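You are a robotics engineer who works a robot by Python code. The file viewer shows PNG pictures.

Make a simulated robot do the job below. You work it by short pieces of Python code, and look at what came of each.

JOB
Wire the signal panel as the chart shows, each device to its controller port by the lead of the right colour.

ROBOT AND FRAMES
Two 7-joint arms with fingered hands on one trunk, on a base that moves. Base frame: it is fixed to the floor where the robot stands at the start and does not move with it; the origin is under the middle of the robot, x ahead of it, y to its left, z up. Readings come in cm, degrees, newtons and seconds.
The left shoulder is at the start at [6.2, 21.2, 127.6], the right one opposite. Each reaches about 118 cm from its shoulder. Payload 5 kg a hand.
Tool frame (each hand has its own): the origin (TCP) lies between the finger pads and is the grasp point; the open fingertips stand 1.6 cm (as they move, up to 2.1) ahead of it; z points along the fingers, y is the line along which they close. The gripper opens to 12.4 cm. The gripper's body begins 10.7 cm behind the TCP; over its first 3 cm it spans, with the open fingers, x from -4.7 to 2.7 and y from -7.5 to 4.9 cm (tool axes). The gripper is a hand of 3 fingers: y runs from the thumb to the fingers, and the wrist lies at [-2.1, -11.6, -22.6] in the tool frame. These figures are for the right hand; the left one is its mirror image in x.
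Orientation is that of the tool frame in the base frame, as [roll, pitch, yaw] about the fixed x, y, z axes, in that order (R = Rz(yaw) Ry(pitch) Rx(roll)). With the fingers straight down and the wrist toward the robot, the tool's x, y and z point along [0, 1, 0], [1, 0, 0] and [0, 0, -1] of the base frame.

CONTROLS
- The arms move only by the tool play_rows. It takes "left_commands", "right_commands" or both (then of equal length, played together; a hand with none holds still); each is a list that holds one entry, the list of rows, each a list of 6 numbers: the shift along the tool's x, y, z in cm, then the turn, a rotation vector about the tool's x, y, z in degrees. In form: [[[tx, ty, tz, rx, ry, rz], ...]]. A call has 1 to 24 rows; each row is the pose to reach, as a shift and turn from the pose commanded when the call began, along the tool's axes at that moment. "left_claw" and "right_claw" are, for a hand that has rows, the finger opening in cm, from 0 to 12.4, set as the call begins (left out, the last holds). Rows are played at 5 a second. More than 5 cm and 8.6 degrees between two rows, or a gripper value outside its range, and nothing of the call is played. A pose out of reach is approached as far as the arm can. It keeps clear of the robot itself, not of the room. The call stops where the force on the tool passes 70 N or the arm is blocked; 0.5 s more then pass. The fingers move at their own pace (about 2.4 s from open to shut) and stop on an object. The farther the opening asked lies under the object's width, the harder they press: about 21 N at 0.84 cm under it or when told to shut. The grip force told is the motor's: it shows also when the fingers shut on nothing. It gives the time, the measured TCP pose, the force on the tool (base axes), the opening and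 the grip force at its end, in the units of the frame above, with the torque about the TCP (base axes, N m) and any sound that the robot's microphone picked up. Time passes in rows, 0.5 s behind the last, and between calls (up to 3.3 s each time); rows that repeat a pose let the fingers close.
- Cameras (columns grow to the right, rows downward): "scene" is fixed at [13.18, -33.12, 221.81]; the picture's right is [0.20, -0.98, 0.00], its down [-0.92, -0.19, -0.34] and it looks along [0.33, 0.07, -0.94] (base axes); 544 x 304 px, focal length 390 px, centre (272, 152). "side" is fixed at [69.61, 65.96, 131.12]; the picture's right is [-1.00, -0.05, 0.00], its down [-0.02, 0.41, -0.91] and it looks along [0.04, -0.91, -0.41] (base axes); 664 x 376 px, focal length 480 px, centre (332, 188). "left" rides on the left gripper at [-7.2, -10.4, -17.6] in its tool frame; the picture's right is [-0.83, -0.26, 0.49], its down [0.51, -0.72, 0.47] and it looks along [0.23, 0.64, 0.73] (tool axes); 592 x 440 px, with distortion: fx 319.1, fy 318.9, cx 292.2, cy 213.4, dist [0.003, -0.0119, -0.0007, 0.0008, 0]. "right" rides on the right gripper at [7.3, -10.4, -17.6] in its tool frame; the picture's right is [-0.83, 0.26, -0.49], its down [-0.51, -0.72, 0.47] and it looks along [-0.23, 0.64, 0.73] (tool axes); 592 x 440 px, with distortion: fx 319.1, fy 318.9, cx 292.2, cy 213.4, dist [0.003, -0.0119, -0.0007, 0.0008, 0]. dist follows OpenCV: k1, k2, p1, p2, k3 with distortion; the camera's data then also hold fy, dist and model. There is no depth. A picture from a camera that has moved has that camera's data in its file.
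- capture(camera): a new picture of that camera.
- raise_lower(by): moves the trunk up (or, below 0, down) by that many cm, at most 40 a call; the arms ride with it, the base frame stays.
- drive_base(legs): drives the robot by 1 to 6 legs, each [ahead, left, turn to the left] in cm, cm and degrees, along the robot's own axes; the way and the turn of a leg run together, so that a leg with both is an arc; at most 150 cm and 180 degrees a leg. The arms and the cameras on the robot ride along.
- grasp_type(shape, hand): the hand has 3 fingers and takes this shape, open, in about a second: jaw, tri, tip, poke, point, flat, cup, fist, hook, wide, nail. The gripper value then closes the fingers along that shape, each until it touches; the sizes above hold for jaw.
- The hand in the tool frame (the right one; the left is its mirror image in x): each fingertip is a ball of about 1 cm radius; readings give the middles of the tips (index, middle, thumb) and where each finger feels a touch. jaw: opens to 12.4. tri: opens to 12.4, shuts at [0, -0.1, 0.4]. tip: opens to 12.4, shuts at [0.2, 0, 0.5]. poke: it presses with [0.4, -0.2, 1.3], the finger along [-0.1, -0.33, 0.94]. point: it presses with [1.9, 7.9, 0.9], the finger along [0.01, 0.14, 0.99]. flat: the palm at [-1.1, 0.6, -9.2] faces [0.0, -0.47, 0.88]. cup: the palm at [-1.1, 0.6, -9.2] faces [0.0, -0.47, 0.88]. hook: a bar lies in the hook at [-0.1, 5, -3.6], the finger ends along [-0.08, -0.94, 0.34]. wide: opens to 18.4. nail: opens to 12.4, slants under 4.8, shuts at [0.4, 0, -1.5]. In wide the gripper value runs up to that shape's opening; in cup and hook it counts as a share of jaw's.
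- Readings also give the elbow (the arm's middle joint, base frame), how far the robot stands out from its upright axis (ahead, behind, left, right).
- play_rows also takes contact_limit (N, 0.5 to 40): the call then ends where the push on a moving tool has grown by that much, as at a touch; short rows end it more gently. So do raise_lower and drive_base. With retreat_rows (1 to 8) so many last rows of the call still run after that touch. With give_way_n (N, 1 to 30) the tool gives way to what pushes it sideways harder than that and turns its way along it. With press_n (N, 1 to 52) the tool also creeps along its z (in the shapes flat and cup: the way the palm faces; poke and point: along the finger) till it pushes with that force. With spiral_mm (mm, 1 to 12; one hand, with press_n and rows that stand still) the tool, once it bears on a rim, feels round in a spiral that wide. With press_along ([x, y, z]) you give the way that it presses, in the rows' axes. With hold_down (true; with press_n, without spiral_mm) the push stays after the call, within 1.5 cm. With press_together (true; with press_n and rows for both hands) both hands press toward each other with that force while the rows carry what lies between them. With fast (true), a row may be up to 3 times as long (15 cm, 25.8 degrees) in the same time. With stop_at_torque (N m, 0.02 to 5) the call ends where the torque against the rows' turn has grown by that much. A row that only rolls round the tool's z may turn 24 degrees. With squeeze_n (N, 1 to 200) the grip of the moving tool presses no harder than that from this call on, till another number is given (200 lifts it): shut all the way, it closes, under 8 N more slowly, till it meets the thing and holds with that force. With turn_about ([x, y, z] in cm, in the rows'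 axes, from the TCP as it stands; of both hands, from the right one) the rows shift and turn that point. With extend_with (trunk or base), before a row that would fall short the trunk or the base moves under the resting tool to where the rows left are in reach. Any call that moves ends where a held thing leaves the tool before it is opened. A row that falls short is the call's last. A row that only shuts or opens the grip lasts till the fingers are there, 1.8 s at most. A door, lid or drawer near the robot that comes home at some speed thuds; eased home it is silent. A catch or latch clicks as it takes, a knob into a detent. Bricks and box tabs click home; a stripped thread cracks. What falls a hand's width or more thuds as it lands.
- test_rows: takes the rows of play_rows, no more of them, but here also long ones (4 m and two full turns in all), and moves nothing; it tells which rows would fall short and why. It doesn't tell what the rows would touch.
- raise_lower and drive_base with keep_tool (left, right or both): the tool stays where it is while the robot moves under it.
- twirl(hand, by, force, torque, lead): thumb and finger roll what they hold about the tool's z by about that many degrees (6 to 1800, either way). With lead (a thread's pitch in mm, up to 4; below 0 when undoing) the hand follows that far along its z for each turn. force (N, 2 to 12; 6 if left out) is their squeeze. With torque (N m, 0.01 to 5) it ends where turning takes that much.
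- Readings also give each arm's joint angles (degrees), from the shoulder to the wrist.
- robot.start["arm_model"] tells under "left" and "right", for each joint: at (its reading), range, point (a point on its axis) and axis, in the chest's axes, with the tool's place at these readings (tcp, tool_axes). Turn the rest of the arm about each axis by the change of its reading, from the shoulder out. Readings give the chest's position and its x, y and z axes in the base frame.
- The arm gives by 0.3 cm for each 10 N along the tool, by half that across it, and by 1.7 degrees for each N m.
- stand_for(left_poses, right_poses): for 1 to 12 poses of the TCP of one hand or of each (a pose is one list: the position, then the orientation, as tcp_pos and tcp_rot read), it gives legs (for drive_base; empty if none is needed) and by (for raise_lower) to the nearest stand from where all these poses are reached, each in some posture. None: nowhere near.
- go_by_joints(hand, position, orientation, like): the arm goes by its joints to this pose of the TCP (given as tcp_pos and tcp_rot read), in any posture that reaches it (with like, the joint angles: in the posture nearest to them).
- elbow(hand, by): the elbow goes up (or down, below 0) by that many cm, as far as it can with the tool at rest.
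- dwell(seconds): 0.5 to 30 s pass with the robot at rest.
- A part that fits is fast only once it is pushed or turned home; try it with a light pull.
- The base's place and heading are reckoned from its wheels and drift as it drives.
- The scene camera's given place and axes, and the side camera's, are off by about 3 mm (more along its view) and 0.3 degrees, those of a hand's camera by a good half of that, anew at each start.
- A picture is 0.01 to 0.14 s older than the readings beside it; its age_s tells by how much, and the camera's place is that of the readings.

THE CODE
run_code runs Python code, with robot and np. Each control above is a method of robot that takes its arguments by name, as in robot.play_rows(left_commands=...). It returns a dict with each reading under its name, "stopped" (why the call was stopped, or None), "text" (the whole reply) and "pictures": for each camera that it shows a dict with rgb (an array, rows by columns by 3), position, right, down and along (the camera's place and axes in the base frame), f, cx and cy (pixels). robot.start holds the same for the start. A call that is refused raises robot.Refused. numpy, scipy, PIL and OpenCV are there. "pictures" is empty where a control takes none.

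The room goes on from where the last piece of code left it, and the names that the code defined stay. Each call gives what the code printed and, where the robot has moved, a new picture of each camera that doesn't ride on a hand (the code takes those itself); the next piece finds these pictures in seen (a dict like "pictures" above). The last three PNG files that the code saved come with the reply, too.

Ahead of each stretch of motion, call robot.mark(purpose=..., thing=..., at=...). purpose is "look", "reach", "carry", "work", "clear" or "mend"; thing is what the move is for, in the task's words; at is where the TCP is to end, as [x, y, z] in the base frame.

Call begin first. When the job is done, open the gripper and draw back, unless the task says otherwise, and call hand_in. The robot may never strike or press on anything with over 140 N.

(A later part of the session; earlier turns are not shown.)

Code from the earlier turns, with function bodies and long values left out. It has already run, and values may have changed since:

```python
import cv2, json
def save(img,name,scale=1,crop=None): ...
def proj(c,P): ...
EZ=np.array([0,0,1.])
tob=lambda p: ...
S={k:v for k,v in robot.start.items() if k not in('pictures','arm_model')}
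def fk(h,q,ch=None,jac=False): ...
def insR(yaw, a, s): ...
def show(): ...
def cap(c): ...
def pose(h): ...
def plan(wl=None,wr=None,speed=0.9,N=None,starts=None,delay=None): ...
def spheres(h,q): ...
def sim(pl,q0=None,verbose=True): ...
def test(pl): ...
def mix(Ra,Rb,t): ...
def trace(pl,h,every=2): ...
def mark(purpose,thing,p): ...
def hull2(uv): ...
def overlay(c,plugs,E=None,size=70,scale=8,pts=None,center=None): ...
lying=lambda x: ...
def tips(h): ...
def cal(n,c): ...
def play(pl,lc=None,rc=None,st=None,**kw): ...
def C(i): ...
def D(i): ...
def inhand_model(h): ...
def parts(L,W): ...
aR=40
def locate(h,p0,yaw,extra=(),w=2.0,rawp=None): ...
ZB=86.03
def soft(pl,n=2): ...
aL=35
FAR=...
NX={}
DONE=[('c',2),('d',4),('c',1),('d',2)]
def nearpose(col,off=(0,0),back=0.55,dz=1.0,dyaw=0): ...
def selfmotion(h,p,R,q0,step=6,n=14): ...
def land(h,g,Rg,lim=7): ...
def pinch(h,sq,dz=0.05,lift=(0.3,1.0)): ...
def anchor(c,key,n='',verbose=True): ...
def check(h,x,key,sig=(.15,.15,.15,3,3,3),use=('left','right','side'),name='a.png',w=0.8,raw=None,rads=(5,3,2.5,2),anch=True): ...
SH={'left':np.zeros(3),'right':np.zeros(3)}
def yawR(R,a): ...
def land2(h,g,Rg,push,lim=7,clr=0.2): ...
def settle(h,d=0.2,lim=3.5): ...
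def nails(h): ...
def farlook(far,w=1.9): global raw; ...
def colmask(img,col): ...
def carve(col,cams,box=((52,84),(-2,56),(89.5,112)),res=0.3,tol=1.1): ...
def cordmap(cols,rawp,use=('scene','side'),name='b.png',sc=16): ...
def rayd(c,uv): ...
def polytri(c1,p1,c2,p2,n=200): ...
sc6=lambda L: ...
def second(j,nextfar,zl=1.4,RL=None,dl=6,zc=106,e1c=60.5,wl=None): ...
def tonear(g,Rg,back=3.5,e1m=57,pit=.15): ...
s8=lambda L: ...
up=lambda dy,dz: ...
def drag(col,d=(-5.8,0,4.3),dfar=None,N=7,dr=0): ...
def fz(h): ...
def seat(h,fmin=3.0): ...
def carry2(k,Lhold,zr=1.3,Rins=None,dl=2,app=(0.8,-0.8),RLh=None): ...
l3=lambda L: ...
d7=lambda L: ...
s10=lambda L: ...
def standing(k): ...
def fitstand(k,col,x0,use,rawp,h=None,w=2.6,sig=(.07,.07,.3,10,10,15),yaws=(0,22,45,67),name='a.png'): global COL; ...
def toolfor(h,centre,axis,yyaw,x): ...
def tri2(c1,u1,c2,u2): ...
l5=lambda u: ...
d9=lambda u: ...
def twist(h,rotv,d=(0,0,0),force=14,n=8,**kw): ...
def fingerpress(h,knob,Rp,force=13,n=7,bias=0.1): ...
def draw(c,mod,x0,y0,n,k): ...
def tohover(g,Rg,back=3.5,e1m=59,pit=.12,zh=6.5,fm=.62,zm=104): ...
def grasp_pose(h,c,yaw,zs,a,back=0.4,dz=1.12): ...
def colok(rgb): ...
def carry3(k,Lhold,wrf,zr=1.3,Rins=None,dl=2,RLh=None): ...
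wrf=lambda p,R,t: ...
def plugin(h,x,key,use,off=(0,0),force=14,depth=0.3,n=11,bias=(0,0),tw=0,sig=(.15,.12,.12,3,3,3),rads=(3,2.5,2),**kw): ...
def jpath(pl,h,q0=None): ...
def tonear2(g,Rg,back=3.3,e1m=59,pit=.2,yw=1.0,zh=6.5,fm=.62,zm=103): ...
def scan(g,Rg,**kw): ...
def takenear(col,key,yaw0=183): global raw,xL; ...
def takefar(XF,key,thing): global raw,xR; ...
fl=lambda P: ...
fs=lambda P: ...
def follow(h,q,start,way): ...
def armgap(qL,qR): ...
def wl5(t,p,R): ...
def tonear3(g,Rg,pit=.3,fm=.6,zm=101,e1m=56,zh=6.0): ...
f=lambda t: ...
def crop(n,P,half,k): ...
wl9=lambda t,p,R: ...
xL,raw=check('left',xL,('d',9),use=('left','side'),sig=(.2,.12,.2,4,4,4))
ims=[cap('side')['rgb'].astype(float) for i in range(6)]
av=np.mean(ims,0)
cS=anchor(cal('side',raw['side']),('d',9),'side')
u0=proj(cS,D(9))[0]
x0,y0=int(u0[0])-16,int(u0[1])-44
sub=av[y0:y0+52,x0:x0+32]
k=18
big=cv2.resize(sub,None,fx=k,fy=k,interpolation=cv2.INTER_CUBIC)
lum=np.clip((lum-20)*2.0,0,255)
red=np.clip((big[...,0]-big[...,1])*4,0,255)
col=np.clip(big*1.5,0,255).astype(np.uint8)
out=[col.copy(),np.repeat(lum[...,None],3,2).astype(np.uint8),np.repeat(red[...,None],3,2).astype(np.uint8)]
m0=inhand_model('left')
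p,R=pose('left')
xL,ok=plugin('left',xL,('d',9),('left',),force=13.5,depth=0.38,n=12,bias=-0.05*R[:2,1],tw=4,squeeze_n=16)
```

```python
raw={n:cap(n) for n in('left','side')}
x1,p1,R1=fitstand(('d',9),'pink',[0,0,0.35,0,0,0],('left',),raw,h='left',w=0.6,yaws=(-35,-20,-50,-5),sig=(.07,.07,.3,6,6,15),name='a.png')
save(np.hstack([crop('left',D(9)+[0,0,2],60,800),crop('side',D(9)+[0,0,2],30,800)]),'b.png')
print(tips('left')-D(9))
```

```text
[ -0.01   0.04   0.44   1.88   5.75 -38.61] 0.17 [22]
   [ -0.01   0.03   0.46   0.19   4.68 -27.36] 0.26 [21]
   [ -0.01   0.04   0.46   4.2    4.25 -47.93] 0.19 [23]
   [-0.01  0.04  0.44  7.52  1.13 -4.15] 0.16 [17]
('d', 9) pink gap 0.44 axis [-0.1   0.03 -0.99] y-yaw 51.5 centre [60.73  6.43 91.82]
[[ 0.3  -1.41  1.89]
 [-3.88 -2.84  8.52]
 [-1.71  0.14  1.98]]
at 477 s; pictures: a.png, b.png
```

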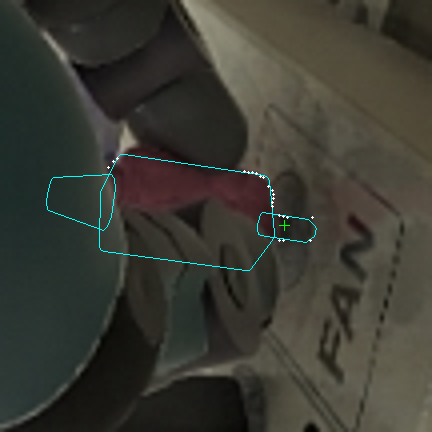

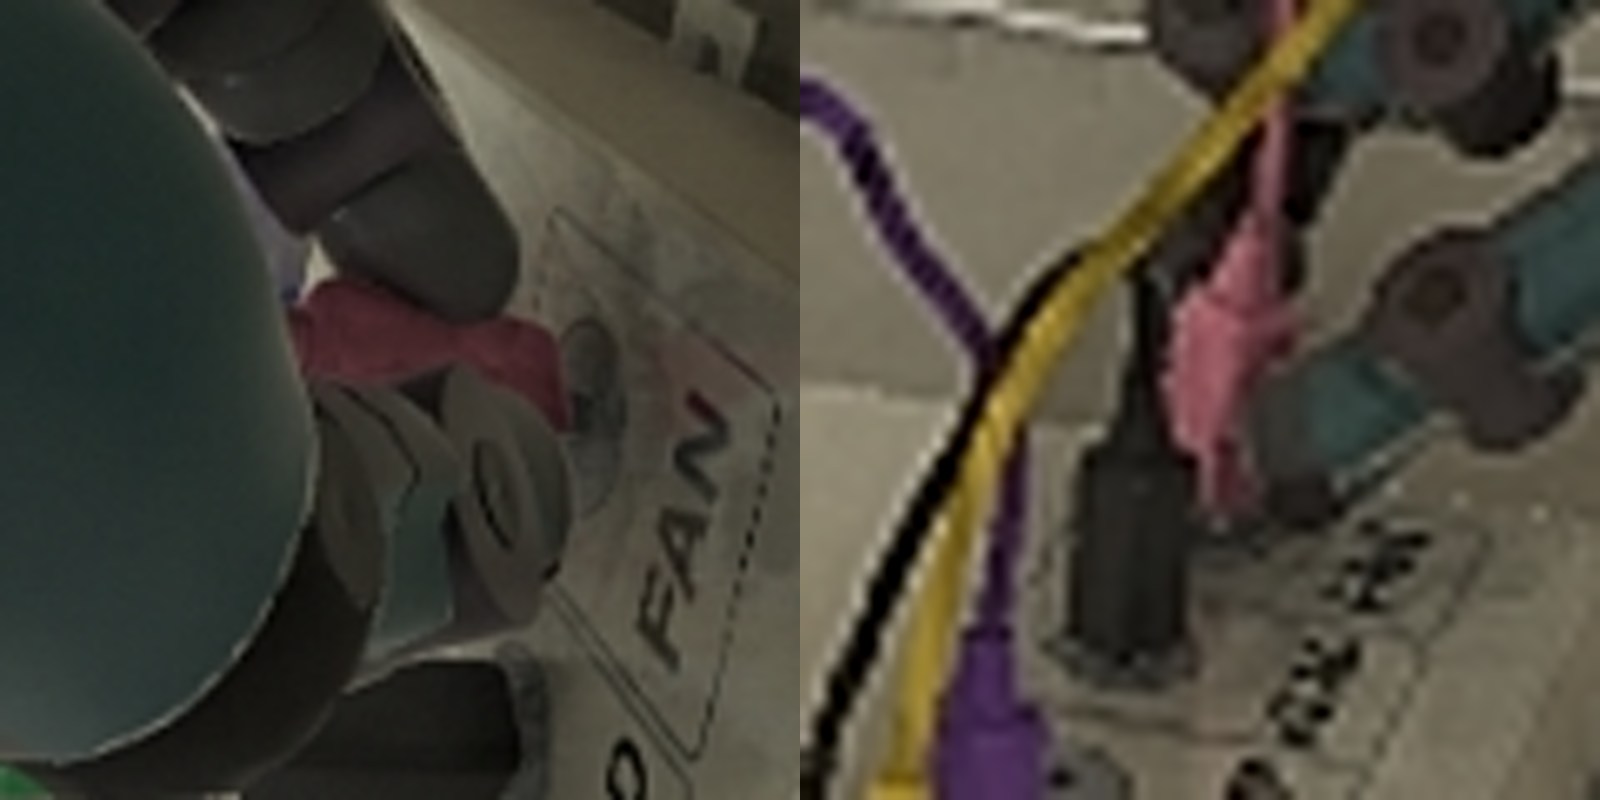

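```python
p,R=pose('left'); Rg=mix(R,insR(-36,aL,-1),0.7); g=p+[0.5,0.45,0.55]
mark('mend','pink plug in FAN, grip anew',g)
r=play({'left':[(p+[0.05,0.05,0.35],R),(p+[0.1,0.1,0.6],R),(p+(g-p)*0.6+[0,0,0.6],mix(R,Rg,.6)),(g+[0,0,0.55],Rg),(g+[0,0,0.55],Rg)]},lc=1.9); show()
raw={n:cap(n) for n in('left','side')}
x1,p1,R1=fitstand(('d',9),'pink',[0,0,0.4,0,0,0],('left','side'),raw,h='left',w=1.9,yaws=(-35,-20,-50),sig=(.07,.07,.3,6,6,15),name='a.png')
save(np.hstack([crop('left',D(9)+[0,0,2],60,800),crop('side',D(9)+[0,0,2],30,800)]),'b.png')
print(tips('left')-D(9), anchor(cal('left',raw['left']),('d',9),'left').get('shift'))
```

```text
left tcp [60.28  6.23 92.79] q [ 112.   22. -110.  126.   28.  -96.   67.] elbow [ 55.  45. 124.] wrist [ 43.   4. 112.] F [ 1.19 -0.63 -0.6 ] w 1.8 g 0.0
right tcp [ 96.38 -19.11  89.73] q [ 112.   41. -117.   66.   -4.   23.   30.] elbow [ 42. -41. 125.] wrist [ 80. -31. 105.] F [-0.68  0.39  0.1 ] w 2.01 g 0.0
   [  0.05  -0.03   0.65   1.14   3.35 -46.31] 0.28 [72, 13]
   [  0.06  -0.03   0.64   1.11   3.33 -45.55] 0.28 [70, 13]
   [  0.01  -0.08   0.72   1.15   1.5  -49.69] 0.36 [61, 20]
('d', 9) pink gap 0.65 axis [-0.06  0.02 -1.  ] y-yaw 43.7 centre [60.72  6.38 92.03]
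   left anchor [0.17 0.08] n 1 sd [0. 0.]
[[ 1.4  -1.18  2.33]
 [-2.38 -2.03  8.51]
 [-1.65  1.1   2.56]] [0.17 0.08]
at 479 s; pictures: scene, side, a.png, b.png
```

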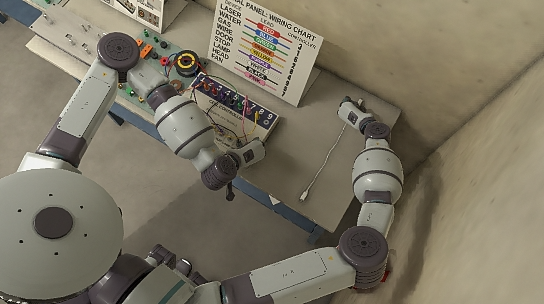

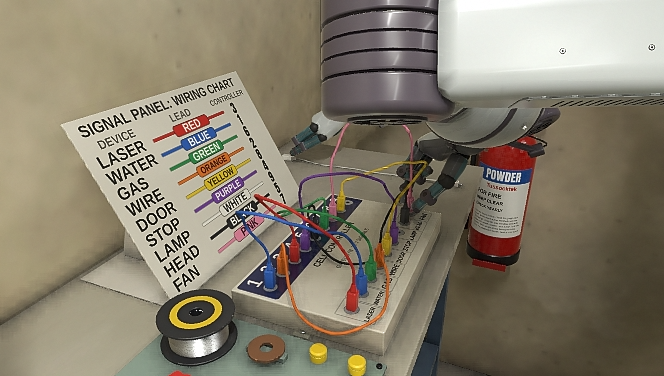

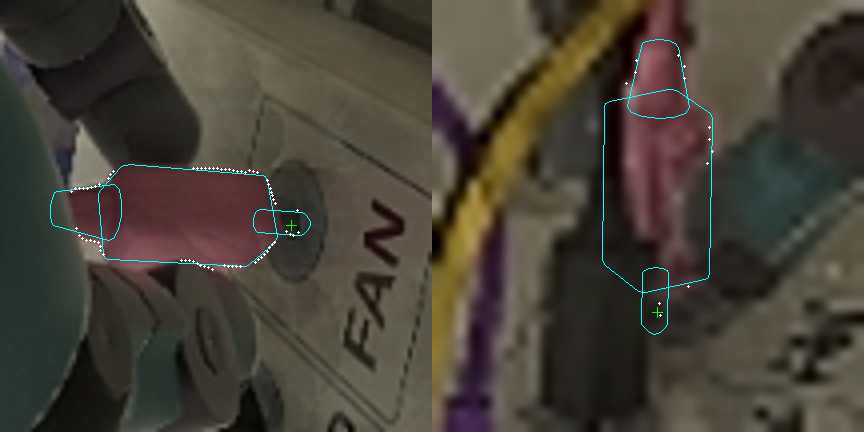

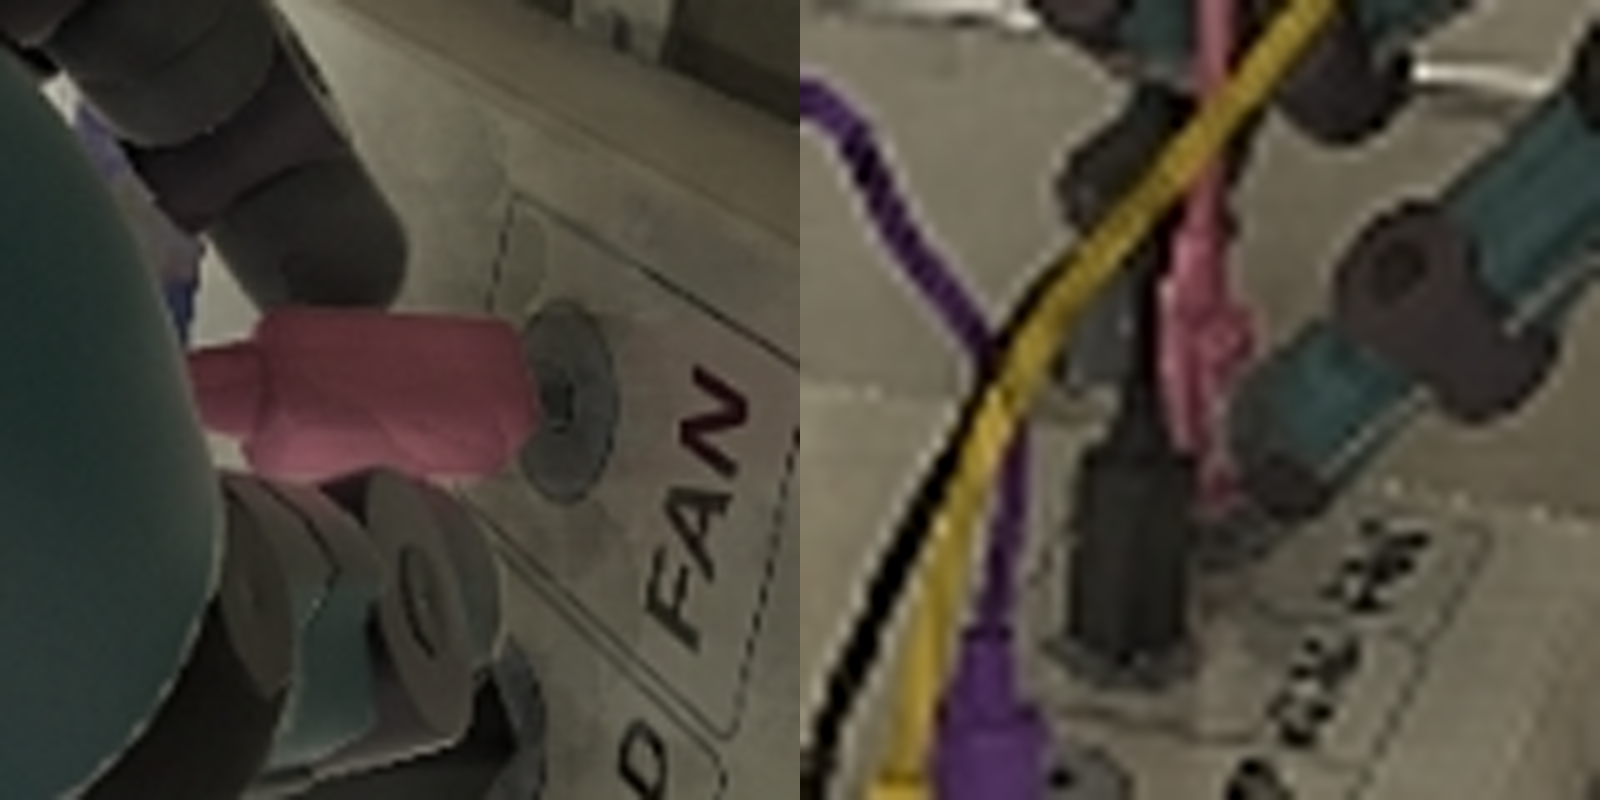

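```python
p,R=pose('left'); g=p+[0.13,0.1,0.2]
r=play({'left':[(g,R)]*2})
p,R=pose('left'); r=play({'left':[(p,R)]*3},lc=0.0,squeeze_n=20); print(S['left_fingertips'],S.get('left_touch'),tob(S['left_wrist_force']),S['left_finger_force'])
raw={n:cap(n) for n in('left','side')}
x1,p1,R1=fitstand(('d',9),'pink',[0,0,0.55,0,0,0],('left','side'),raw,h='left',w=0.8,yaws=(-35,-45),sig=(.07,.07,.3,6,6,15),name='a.png')
save(np.hstack([crop('left',D(9)+[0,0,2],60,800),crop('side',D(9)+[0,0,2],30,800)]),'b.png')
```

```text
[[-0.52, 1.26, 0.47], [1.29, -0.41, -6.9], [-0.03, -1.5, 0.24]] [[-0.43, 0.6, 0.51], None, [-0.22, -0.7, 0.26]] [ 2.68 -0.93  0.3 ] 20.6
   [ -0.16   0.01   0.72   1.27   1.76 -47.33] 0.22 [59, 14]
   [ -0.16   0.01   0.72   1.28   1.82 -47.64] 0.23 [57, 14]
('d', 9) pink gap 0.72 axis [-0.03  0.02 -1.  ] y-yaw 42.7 centre [60.46  6.42 92.11]
at 481 s; pictures: scene, side, a.png, b.png
```

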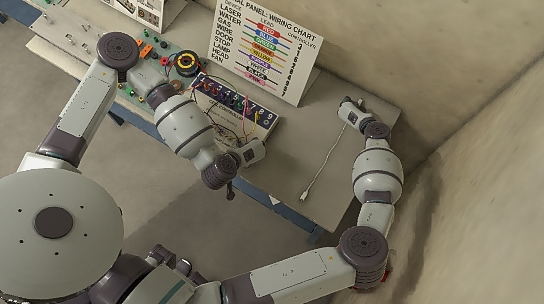

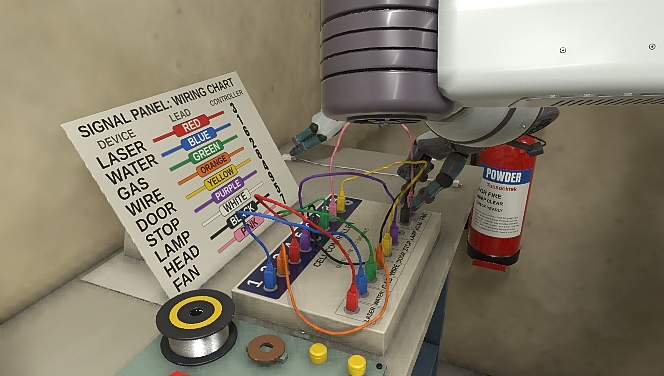

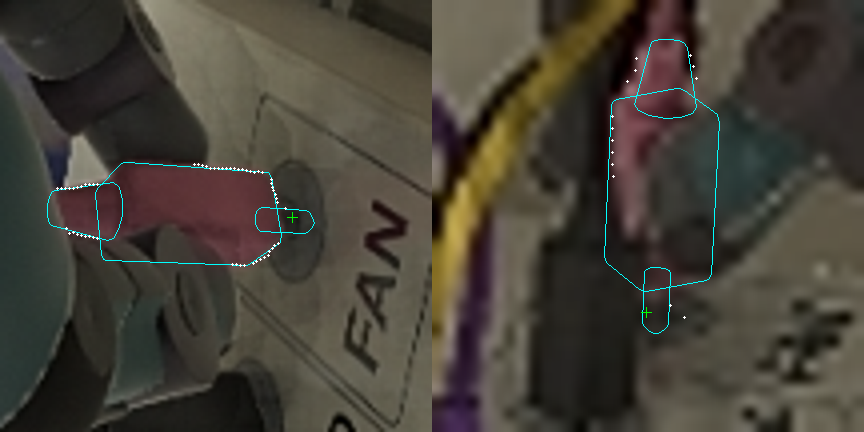

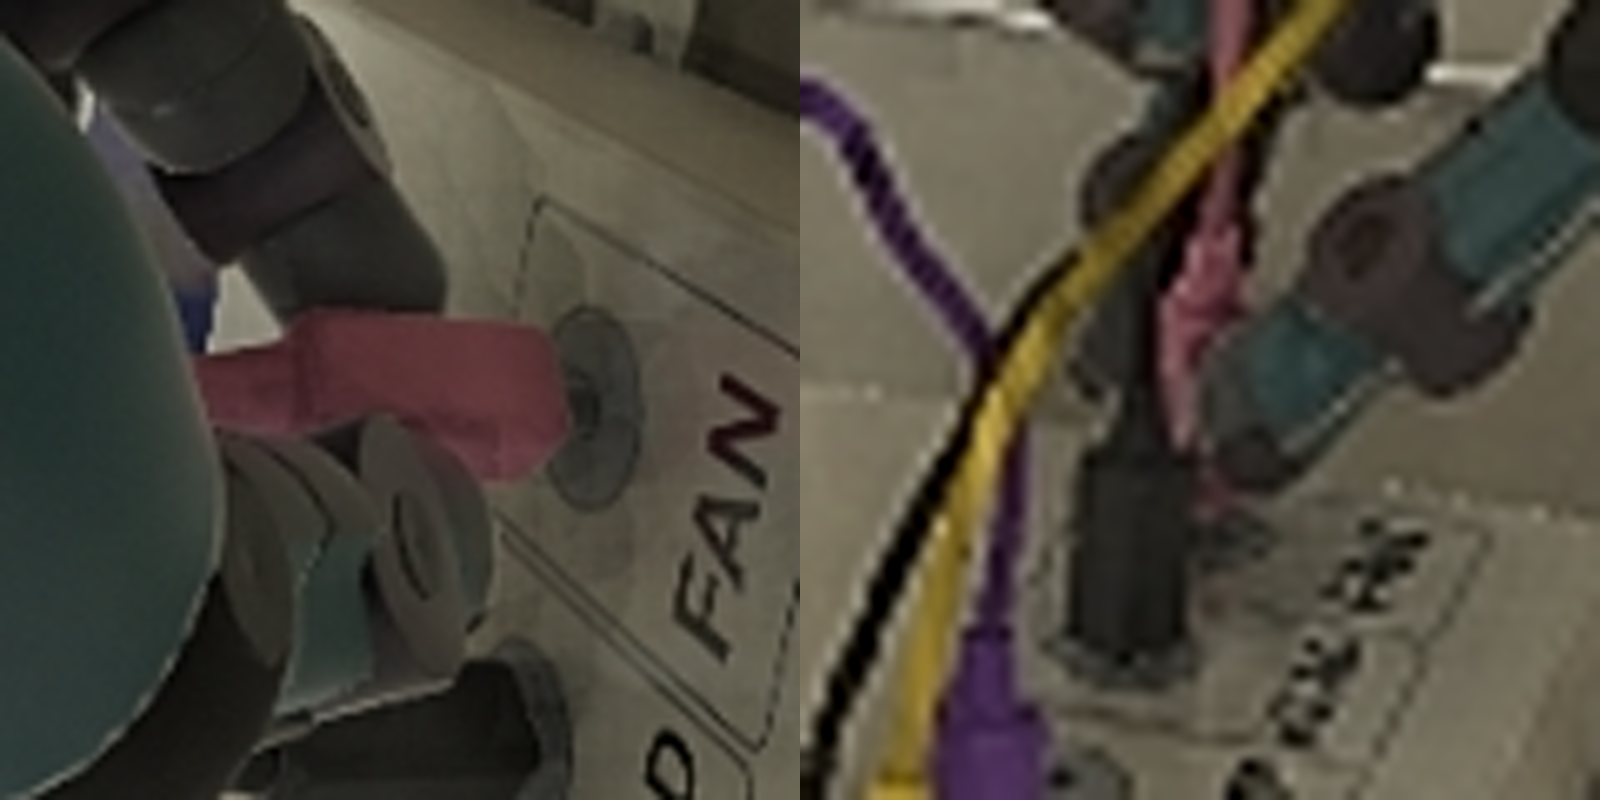

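```python
mark('work','pink plug into FAN',pose('left')[0]-[0,0,0.6])
r=twist('left',(0,0,0),d=(0.1,-0.02,-0.35),force=14,n=9,squeeze_n=20)
raw={n:cap(n) for n in('left','side')}
x1,p1,R1=fitstand(('d',9),'pink',[0,0,0.2,0,0,0],('left','side'),raw,h='left',w=0.8,yaws=(-35,-45),sig=(.07,.07,.3,6,6,15),name='a.png')
```

```text
['time_s: 483.2']
tcp [60.54  6.26 92.7 ] F [ 2.14 -1.77 13.2 ] T [-0.08 -0.09 -0.04] g 20.0 [[-0.66, 1.29, 0.53], [1.35, -0.2, -7.13], [0.25, -1.23, 0.17]] [[-0.5, 0.7, 0.51], None, [-0.05, -0.62, 0.24]]
   [  0.02  -0.21   0.41  -0.62   1.14 -36.09] 0.49 [37, 11]
   [ -0.06  -0.07   0.51   5.55   4.28 -49.28] 0.24 [47, 13]
('d', 9) pink gap 0.51 axis [-0.07  0.1  -0.99] y-yaw 40.7 centre [60.63  6.2  91.89]
at 483 s; pictures: scene, side, a.png
```

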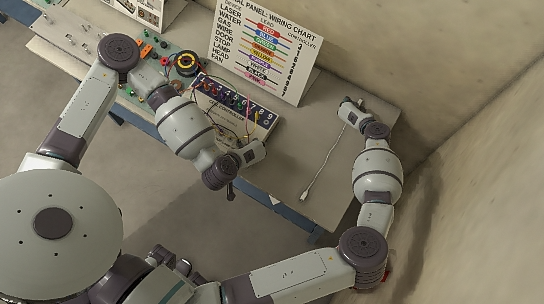

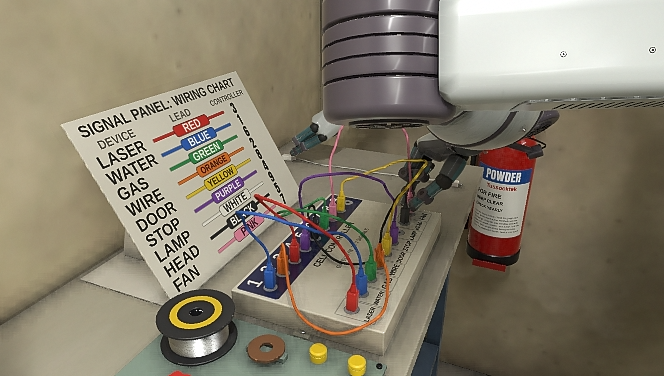

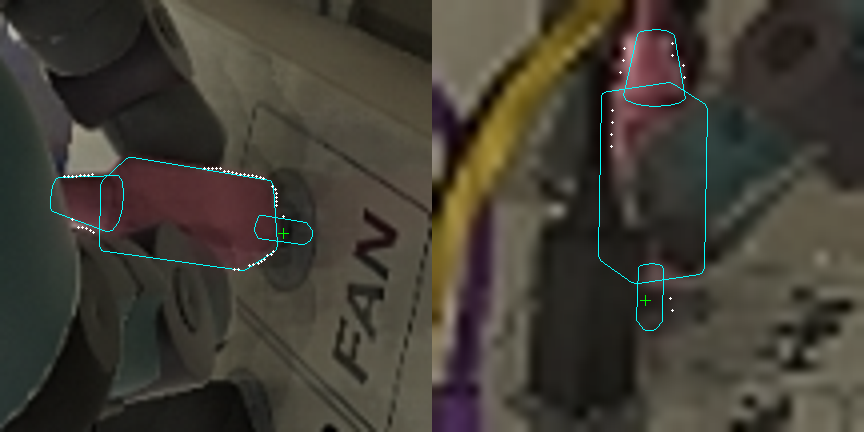

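```python
y=pose('left')[1][:,1]; k=np.cross(y,EZ); k/=np.linalg.norm(k)
r=twist('left',k*7,d=(-0.15,0.22,-0.15),force=14,n=8,squeeze_n=20)
raw={n:cap(n) for n in('left','side')}
x1,p1,R1=fitstand(('d',9),'pink',[0,0,0.2,0,0,0],('left','side'),raw,h='left',w=0.8,yaws=(-35,-45,-55),sig=(.07,.07,.3,6,6,15),name='a.png')
```

```text
['time_s: 484.9', 'heard: snap']
tcp [60.32  6.63 92.27] F [-0.14 -0.79 14.8 ] T [-0.07 -0.02  0.02] g 21.0 [[-0.71, 1.41, 0.55], [1.35, -0.2, -7.13], [-0.02, -1.34, 0.21]] [[-0.48, 0.69, 0.54], None, [-0.09, -0.66, 0.23]]
   [ -0.04   0.03   0.1   -1.62   1.64 -50.84] 0.24 [41, 2]
   [ -0.02   0.07   0.07  -1.57   4.37 -45.25] 0.22 [40, 2]
   [ -0.    -0.07   0.1   -2.43   0.13 -82.73] 0.33 [33, 3]
('d', 9) pink gap 0.07 axis [-0.08 -0.03 -1.  ] y-yaw 44.8 centre [60.64  6.57 91.46]
at 485 s; pictures: scene, side, a.png
```

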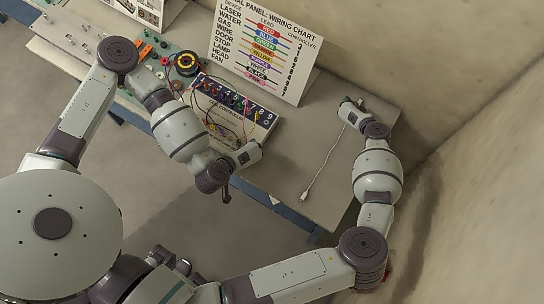

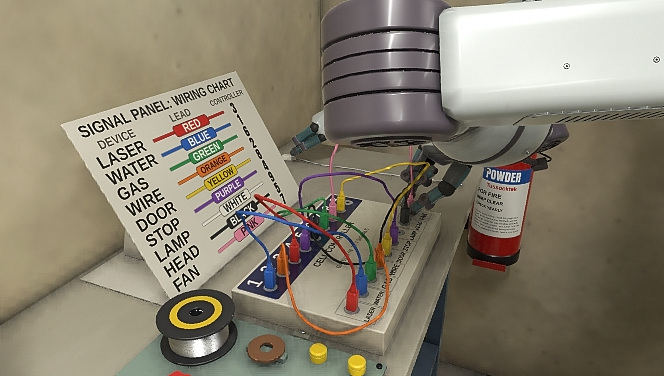

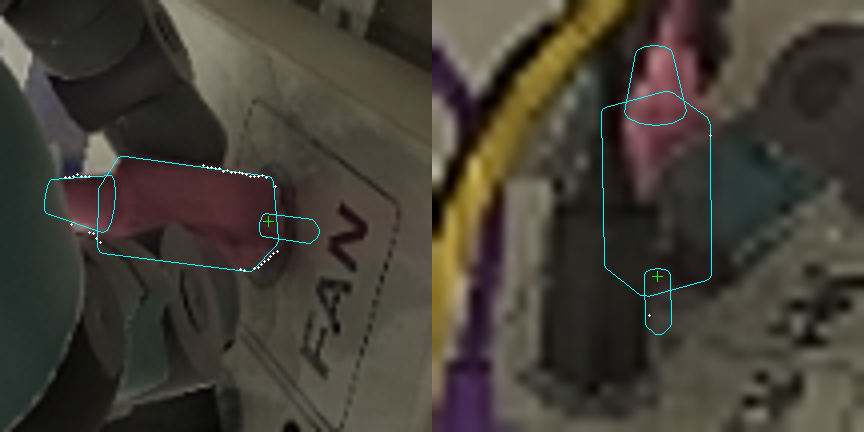

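```python
DONE.append(('d',9))
g,Rg=nearpose('white',(0,0),back=0.45,dz=0.95)
def tonear4(g,Rg,pit=.3,yw=.9):
    p,R=pose('left'); pre=g+Rg@[0,0,-2.6]+[0,0,0.9+0.5]; hov=pre+[0.3,0.8,5.5]
    ya=np.degrees(np.arctan2(Rg[1,1],Rg[0,1])-np.arctan2(R[1,1],R[0,1])); Rm=mix(yawR(R,ya*yw),Rg,pit)
    wl=[(p+[-0.2,-0.3,1.1],R),(p+[-1.8,-3.2,3.2],R),([57.5,-8,100],Rm),(hov,mix(Rm,Rg,.9)),(pre,Rg)]
    return soft(plan(wl,None,speed=0.95,delay={'left':1})),pre
for pit,yw in((.3,.9),(.4,.8)):
    pl,pre=tonear4(g,Rg,pit,yw); sim(pl); trace(pl,'left',3)
test(pl)
```

```text
rows 22 {('left', 'plugs'): (5.0, 'fore', 21), 'arms': (5.3, 'fore', 'hand', 21)}
  left [ 96.  -1. -93.  50. 140. -76. -28.] elbow [ 54.  25. 113.]
    0 [60.  7. 92.] [ 110.   24. -113.  129.   19.  -98.   71.] [ 54.  46. 123.] 
    3 [58.  0. 97.] [ 112.   18. -107.  128.   26.  -98.   68.] [ 56.  41. 125.] 
    6 [58. -3. 99.] [ 115.   24. -103.  128.   34.  -73.   53.] [ 55.  46. 128.] 
    9 [ 58.  -6. 100.] [ 118.   28. -103.  121.   55.  -46.   29.] [ 54.  49. 130.] 
    12 [ 58. -12. 100.] [ 116.   23. -101.  105.   98.  -39.   -3.] [ 55.  45. 128.] 
    15 [ 60. -16.  98.] [107.  14. -93.  83. 122. -56. -17.] [ 56.  38. 121.] 
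    18 [ 60. -19.  94.] [ 98.   2. -90.  58. 136. -74. -24.] [ 54.  28. 115.] 
    21 [ 60. -19.  90.] [ 95.  -1. -90.  50. 137. -77. -27.] [ 53.  26. 112.] 
rows 21 {('left', 'plugs'): (4.6, 'fore', 20), 'arms': (5.3, 'fore', 'hand', 20)}
  left [ 94.  -1. -88.  50. 135. -78. -26.] elbow [ 53.  26. 111.]
    0 [60.  7. 92.] [ 110.   24. -113.  129.   19.  -98.   71.] [ 54.  46. 123.] 
    3 [58.  0. 97.] [ 112.   18. -106.  128.   27.  -98.   68.] [ 56.  41. 125.] 
    6 [58. -3. 99.] [ 114.   24. -101.  127.   40.  -73.   52.] [ 55.  46. 127.] 
    9 [ 58.  -6. 100.] [115.  28. -98. 118.  65. -50.  26.] [ 54.  49. 128.] 
    12 [ 58. -12. 100.] [109.  22. -93. 101. 102. -48.  -4.] [ 55.  45. 124.] 
    15 [ 60. -16.  98.] [101.  11. -87.  76. 123. -64. -16.] [ 55.  35. 118.] 
    18 [ 60. -19.  91.] [ 94.  -0. -86.  52. 132. -78. -24.] [ 53.  26. 111.] 
    20 [ 60. -19.  90.] [ 93.  -1. -86.  50. 133. -79. -25.] [ 53.  26. 111.] 
every row is in reach
at 485 s; pictures: scene, side
```

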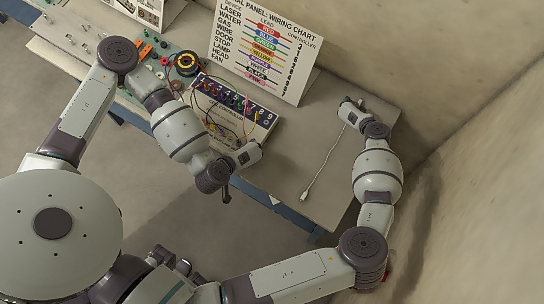

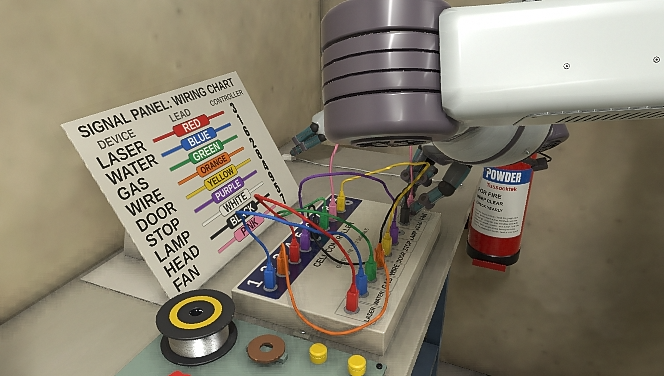

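```python
qe=jpath(pl,'left')[-1]
def under(q,pts):
    sp=[s for s in spheres('left',q) if s[2] in('fore','wrist')]; o=[]
    P,R_,J=fk('left',q); J=tob(J); ts=np.linspace(0,1,30); rr=np.interp(ts,[0,.3,.45,.6,.75,.9,1],[6.5,5.5,7,7.5,7,5.5,5.5]); cs=J[3]+np.outer(ts,J[5]-J[3])
    for p in pts:
        d=np.linalg.norm(cs[:,:2]-p[:2],axis=1); k=d<rr; o.append(round(float((cs[k,2]-np.sqrt(rr[k]**2-d[k]**2)).min()),1) if k.any() else None)
    return o
pts=[D(9)+(C(7)-D(9))*t for t in(0,.25,.5,.75,1)]
for q in selfmotion('left',g,Rg,qe,step=10,n=10)[6:]: print(q.round(),tob(fk('left',q)[2][3]).round(),under(q,pts))
```

```text
[ 79.  -3. -62.  53. 106. -87. -19.] [ 48.  25. 102.] [93.9, 93.3, 94.6, None, None]
[ 82.  -2. -68.  53. 112. -84. -20.] [ 49.  25. 104.] [95.0, 94.0, 94.9, None, None]
[ 85.  -1. -75.  53. 119. -81. -21.] [ 50.  26. 105.] [96.3, 94.9, 95.4, 99.3, None]
[ 88.  -0. -81.  53. 125. -79. -23.] [ 51.  26. 107.] [97.5, 95.8, 96.1, 99.2, None]
[ 91.   0. -87.  53. 132. -76. -25.] [ 52.  26. 109.] [98.8, 96.7, 96.9, 99.5, None]
[ 94.   0. -93.  53. 138. -74. -28.] [ 53.  26. 111.] [100.1, 97.7, 97.7, 100.1, None]
[ 97.  -0. -99.  53. 145. -72. -30.] [ 54.  26. 113.] [101.4, 98.7, 98.6, 100.9, None]
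[  99.   -1. -105.   53.  152.  -70.  -33.] [ 54.  26. 115.] [102.5, 99.8, 99.6, 101.8, None]
[ 102.   -2. -111.   53.  159.  -69.  -36.] [ 55.  25. 117.] [103.6, 100.8, 100.6, 102.9, None]
at 485 s; pictures: none, as the robot has not moved
```

```python
pl,pre=tonear4(g,Rg,.3,.9)
mark('reach','white lead, near plug',g)
r=play(pl,lc=1.9); show()
COL='white'
raw={'left':cap('left'),'right':cap('right'),'side':cap('side')}
x,im=locate('left',NX['white'],180,w=1.8); print(x); save(im,'a.png')
save(raw['side']['rgb'],'b.png',4,(240,80,480,330))
```

```text
left tcp [ 59.98 -19.38  89.42] q [ 95.  -1. -91.  50. 138. -77. -27.] elbow [ 53.  25. 112.] wrist [ 80.  -8. 101.] F [-0.96  1.46 -0.6 ] w 1.64 g 0.1
right tcp [ 96.4  -19.14  89.74] q [ 112.   41. -117.   66.   -4.   23.   30.] elbow [ 42. -41. 124.] wrist [ 81. -31. 105.] F [ 0.8  -0.45  0.7 ] w 2.01 g 0.1
left white [ 56.79 -19.29  86.68 180.35] 0.22 [49]
[ 56.79 -19.29  86.68 180.35]
at 491 s; pictures: scene, side, a.png, b.png
```

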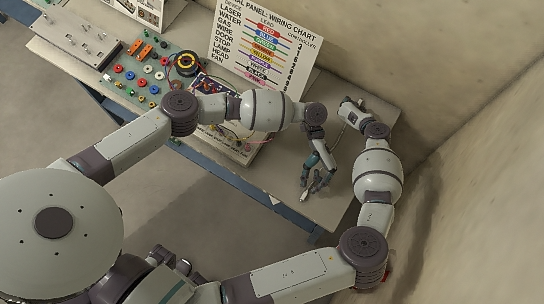

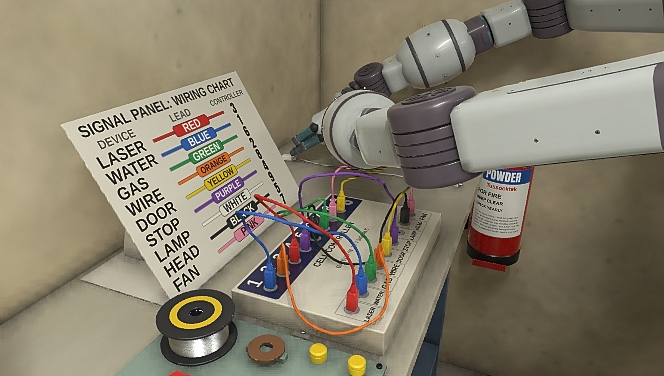

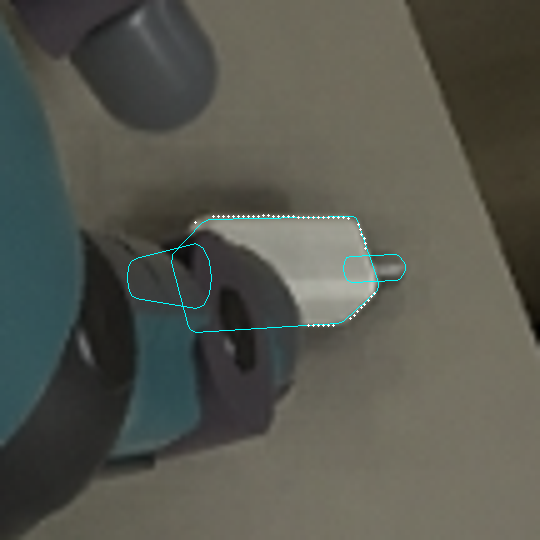

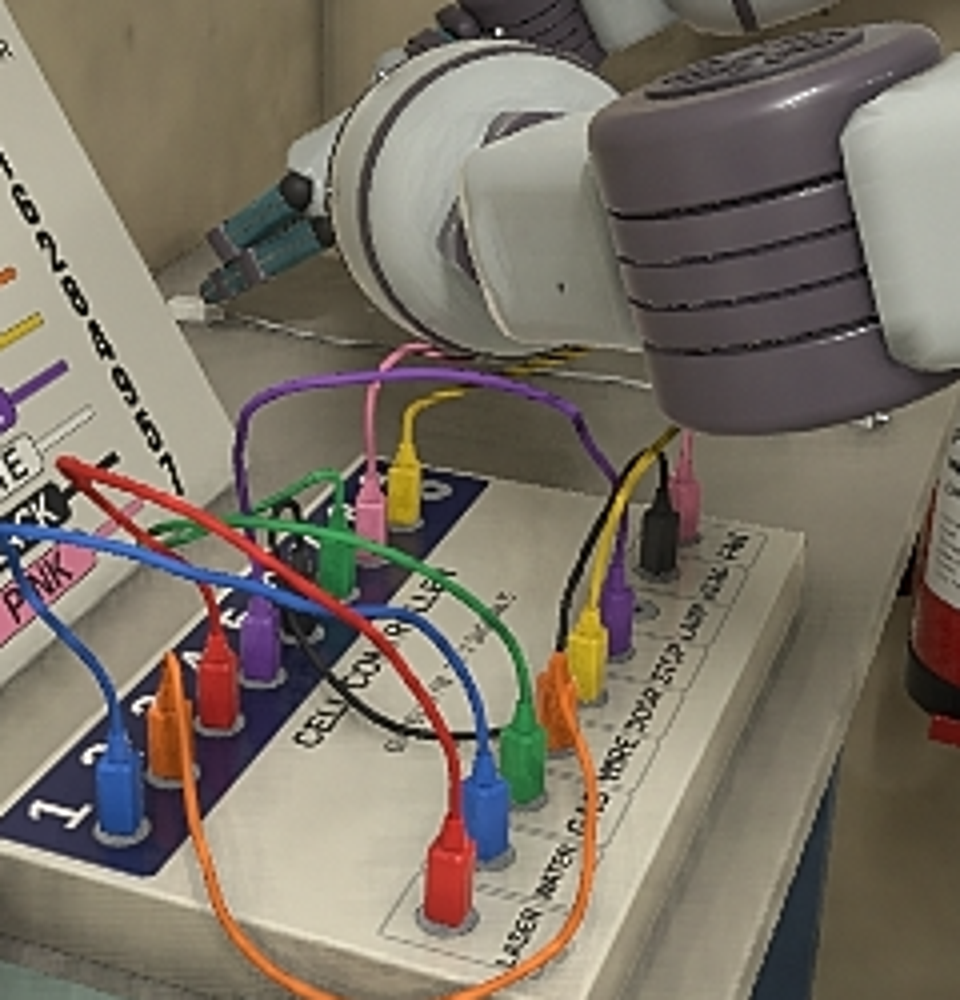

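```python
NX['white']=x
ok=takenear('white',('d',7),180); print(ok)
```

```text
left white [ 56.77 -19.27  86.68 183.36] 0.44 [47]
tcp-g [ 0.22 -0.18  0.31] F [ 0.74 -0.58  5.4 ] tips z [1.17 1.35] [[0.51, 1.86, 1.55], None, [0.83, -2.31, 1.63]]
left white [ 56.75 -19.23  86.68 177.12] 0.16 [65]
[-0.25  0.04 -0.23]
['time_s: 495.0']
w  g 5.6 F [-0.26  0.12 -0.1 ] [[-0.31, 1.38, 0.56], [1.23, -0.32, -6.89], [0.0, -1.64, 0.38]] [[-0.16, 0.79, 0.53], None, [-0.13, -0.7, 0.52]]
left tcp [ 57.74 -19.32  88.13] q [ 93.   4. -92.  60. 136. -67. -22.] elbow [ 53.  30. 111.] wrist [ 76.  -7. 100.] F [-0.26  0.12 -0.1 ] w 0.7 g 5.6
right tcp [ 96.37 -19.1   89.78] q [ 112.   41. -117.   66.   -4.   23.   30.] elbow [ 42. -41. 125.] wrist [ 81. -31. 106.] F [ 0.29 -0.21  0.4 ] w 2.01 g 0.1
left x [ 0.92 -0.13 -0.82  4.88  0.35 -2.98] rms 0.37 n [38] axis [-1.   -0.05 -0.01] tip-sock [ -6.2  -33.4   -2.69]
True
at 495 s; pictures: scene, side, b.png, a.png
```

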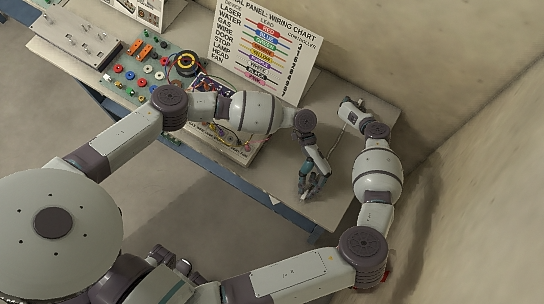

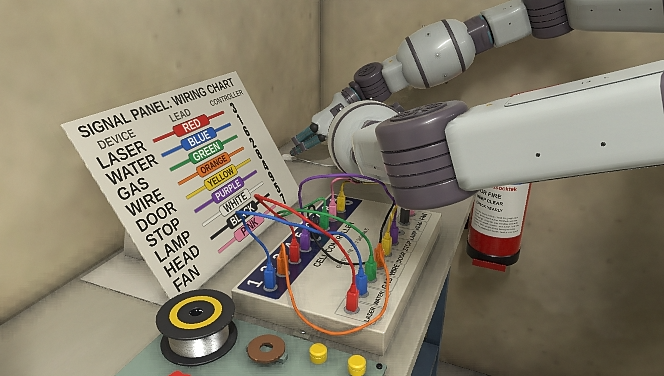

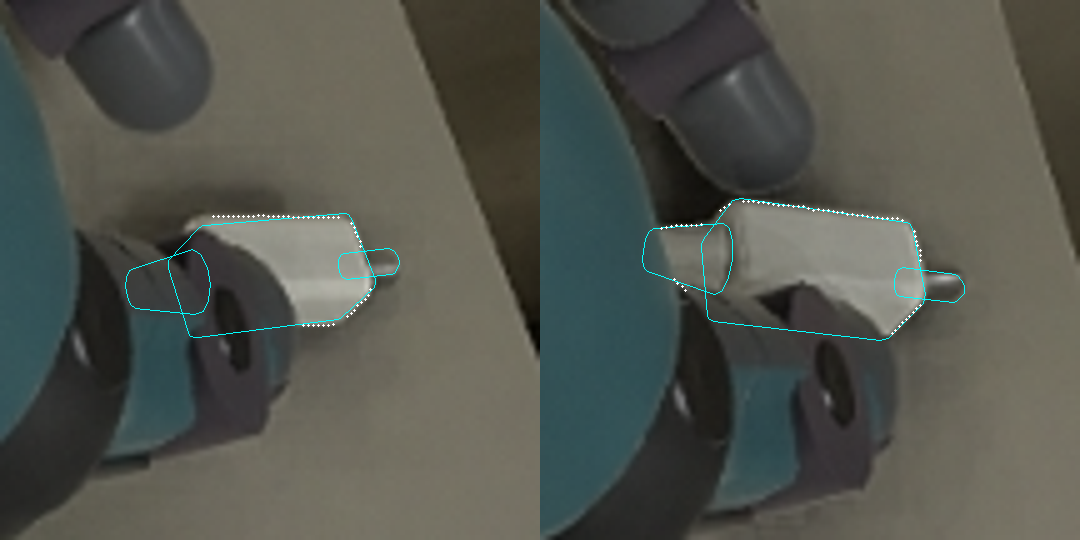

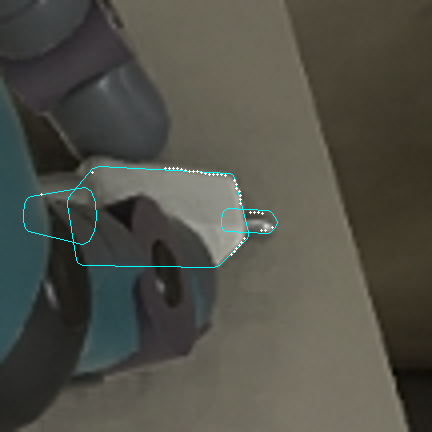

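```python
xL,raw=check('left',[0.9,-0.1,-0.7,5,0,-7],('d',7),sig=(.3,.08,.15,4,4,4),use=('left',),w=0.8,anch=False,name='b.png',raw=raw)
XF,gR,RgR=farlook(np.array(FAR['white'])); print(gR,pose('right')[0])
pl={'right':[(gR+RgR@[0,0,-1.3]+[0,0,0.35],RgR),(gR,RgR)]}; sim(pl); test(pl)
```

```text
left x [ 0.82 -0.12 -0.76  5.89 -1.02 -9.76] rms 0.18 n [38] axis [-1.    0.07  0.01] tip-sock [ -6.1  -33.11  -2.58]
far [100.13 -19.34  86.68   0.18] 0.18 26
[ 99.19 -19.23  87.44] [ 96.37 -19.1   89.78]
rows 2 {('right', 'bench'): (4.3, 'cam', 1)}
  right [ 108.   37. -114.   57.   -3.   28.   28.] elbow [ 44. -38. 122.]
every row is in reach
at 495 s; pictures: scene, side, b.png, a.png
```

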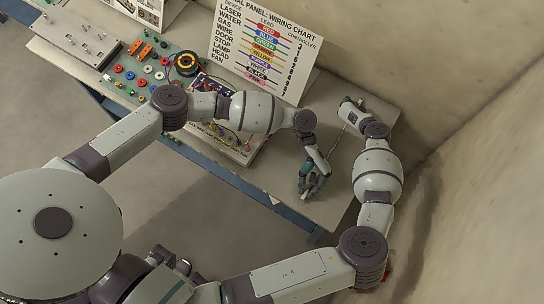

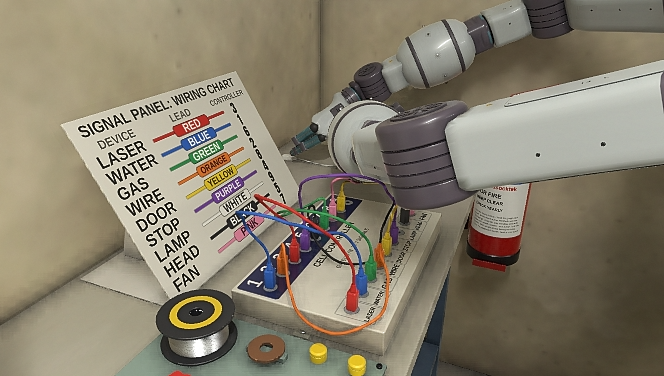

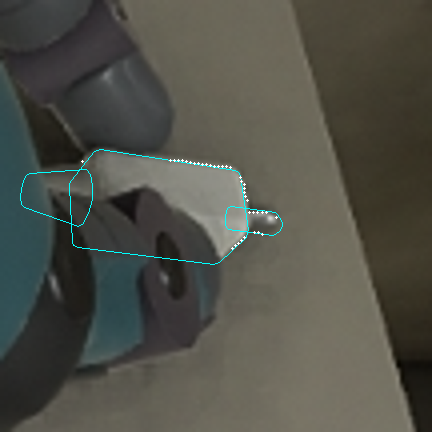

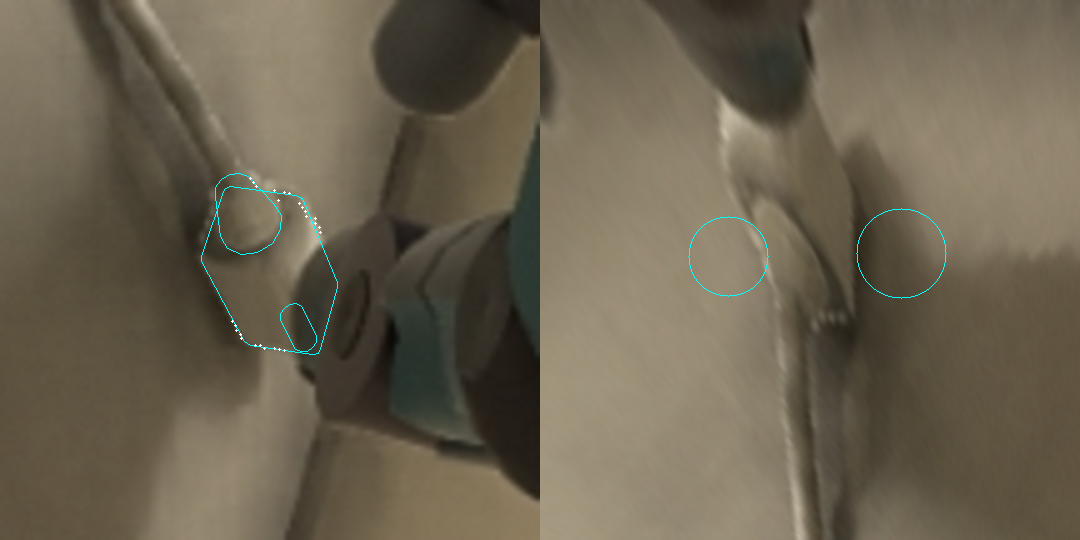

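```python
XF[0]=99.92; XF[3]=-1
gR,RgR=grasp_pose('right',XF,XF[3],ZB,aR,back=0.5,dz=1.03)
mark('reach','white lead, far plug',gR)
r=land('right',gR+[0,0.03,-0.24],RgR,lim=14); seat('right',4.5)
raw={'right':cap('right')}
c=cal('right',raw['right']); c['pin']=False
im=overlay(c,[lying(XF)[:2]],None,108,5); save(im,'b.png'); print(gR-pose('right')[0],S.get('right_touch'))
t=S.get('right_touch'); e=gR-pose('right')[0]
if t and t[0] is not None and t[2] is not None and t[0][2]>1.2 and t[2][2]>1.2 and abs(e[0])<0.35 and abs(e[1])<0.3:
    r=pinch('right',13,dz=0.0,lift=(0.5,1.2)); show()
    xR,raw=check('right',[0.78,0.1,-0.8,0,0,0],('c',9),sig=(.1,.08,.1,3,3,3),use=('right',),w=0.8,anch=False)
```

```text
tcp-g [ 0.06 -0.07  0.19] F [-1.02  0.16  5.9 ] tips z [0.94 1.19] [[0.55, 2.08, 1.66], None, [0.3, -2.42, 1.63]]
[-0.06  0.04  0.05] [[0.55, 2.08, 1.66], None, [0.3, -2.42, 1.63]]
['time_s: 499.2']
w  g 5.7 F [ 0.3  -0.53  0.2 ] [[0.33, 1.38, 0.64], [-1.28, -0.38, -6.99], [0.01, -1.42, 0.45]] [[0.17, 0.73, 0.67], None, [0.17, -0.7, 0.36]]
left tcp [ 57.8  -19.35  88.18] q [ 93.   4. -92.  60. 136. -67. -22.] elbow [ 54.  30. 111.] wrist [ 76.  -7. 100.] F [-0.34 -0.23 -0.3 ] w 0.79 g 5.5
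right tcp [ 99.27 -19.33  88.3 ] q [ 108.   38. -114.   59.   -3.   26.   30.] elbow [ 43. -39. 123.] wrist [ 83. -31. 104.] F [ 0.3  -0.53  0.2 ] w 0.7 g 5.7
right x [ 0.75  0.11 -0.82  1.68  4.26 -3.88] rms 0.26 n [8] axis [ 0.99 -0.08 -0.07] tip-sock [ 29.37 -25.77  -2.67]
at 499 s; pictures: scene, side, b.png, a.png
```

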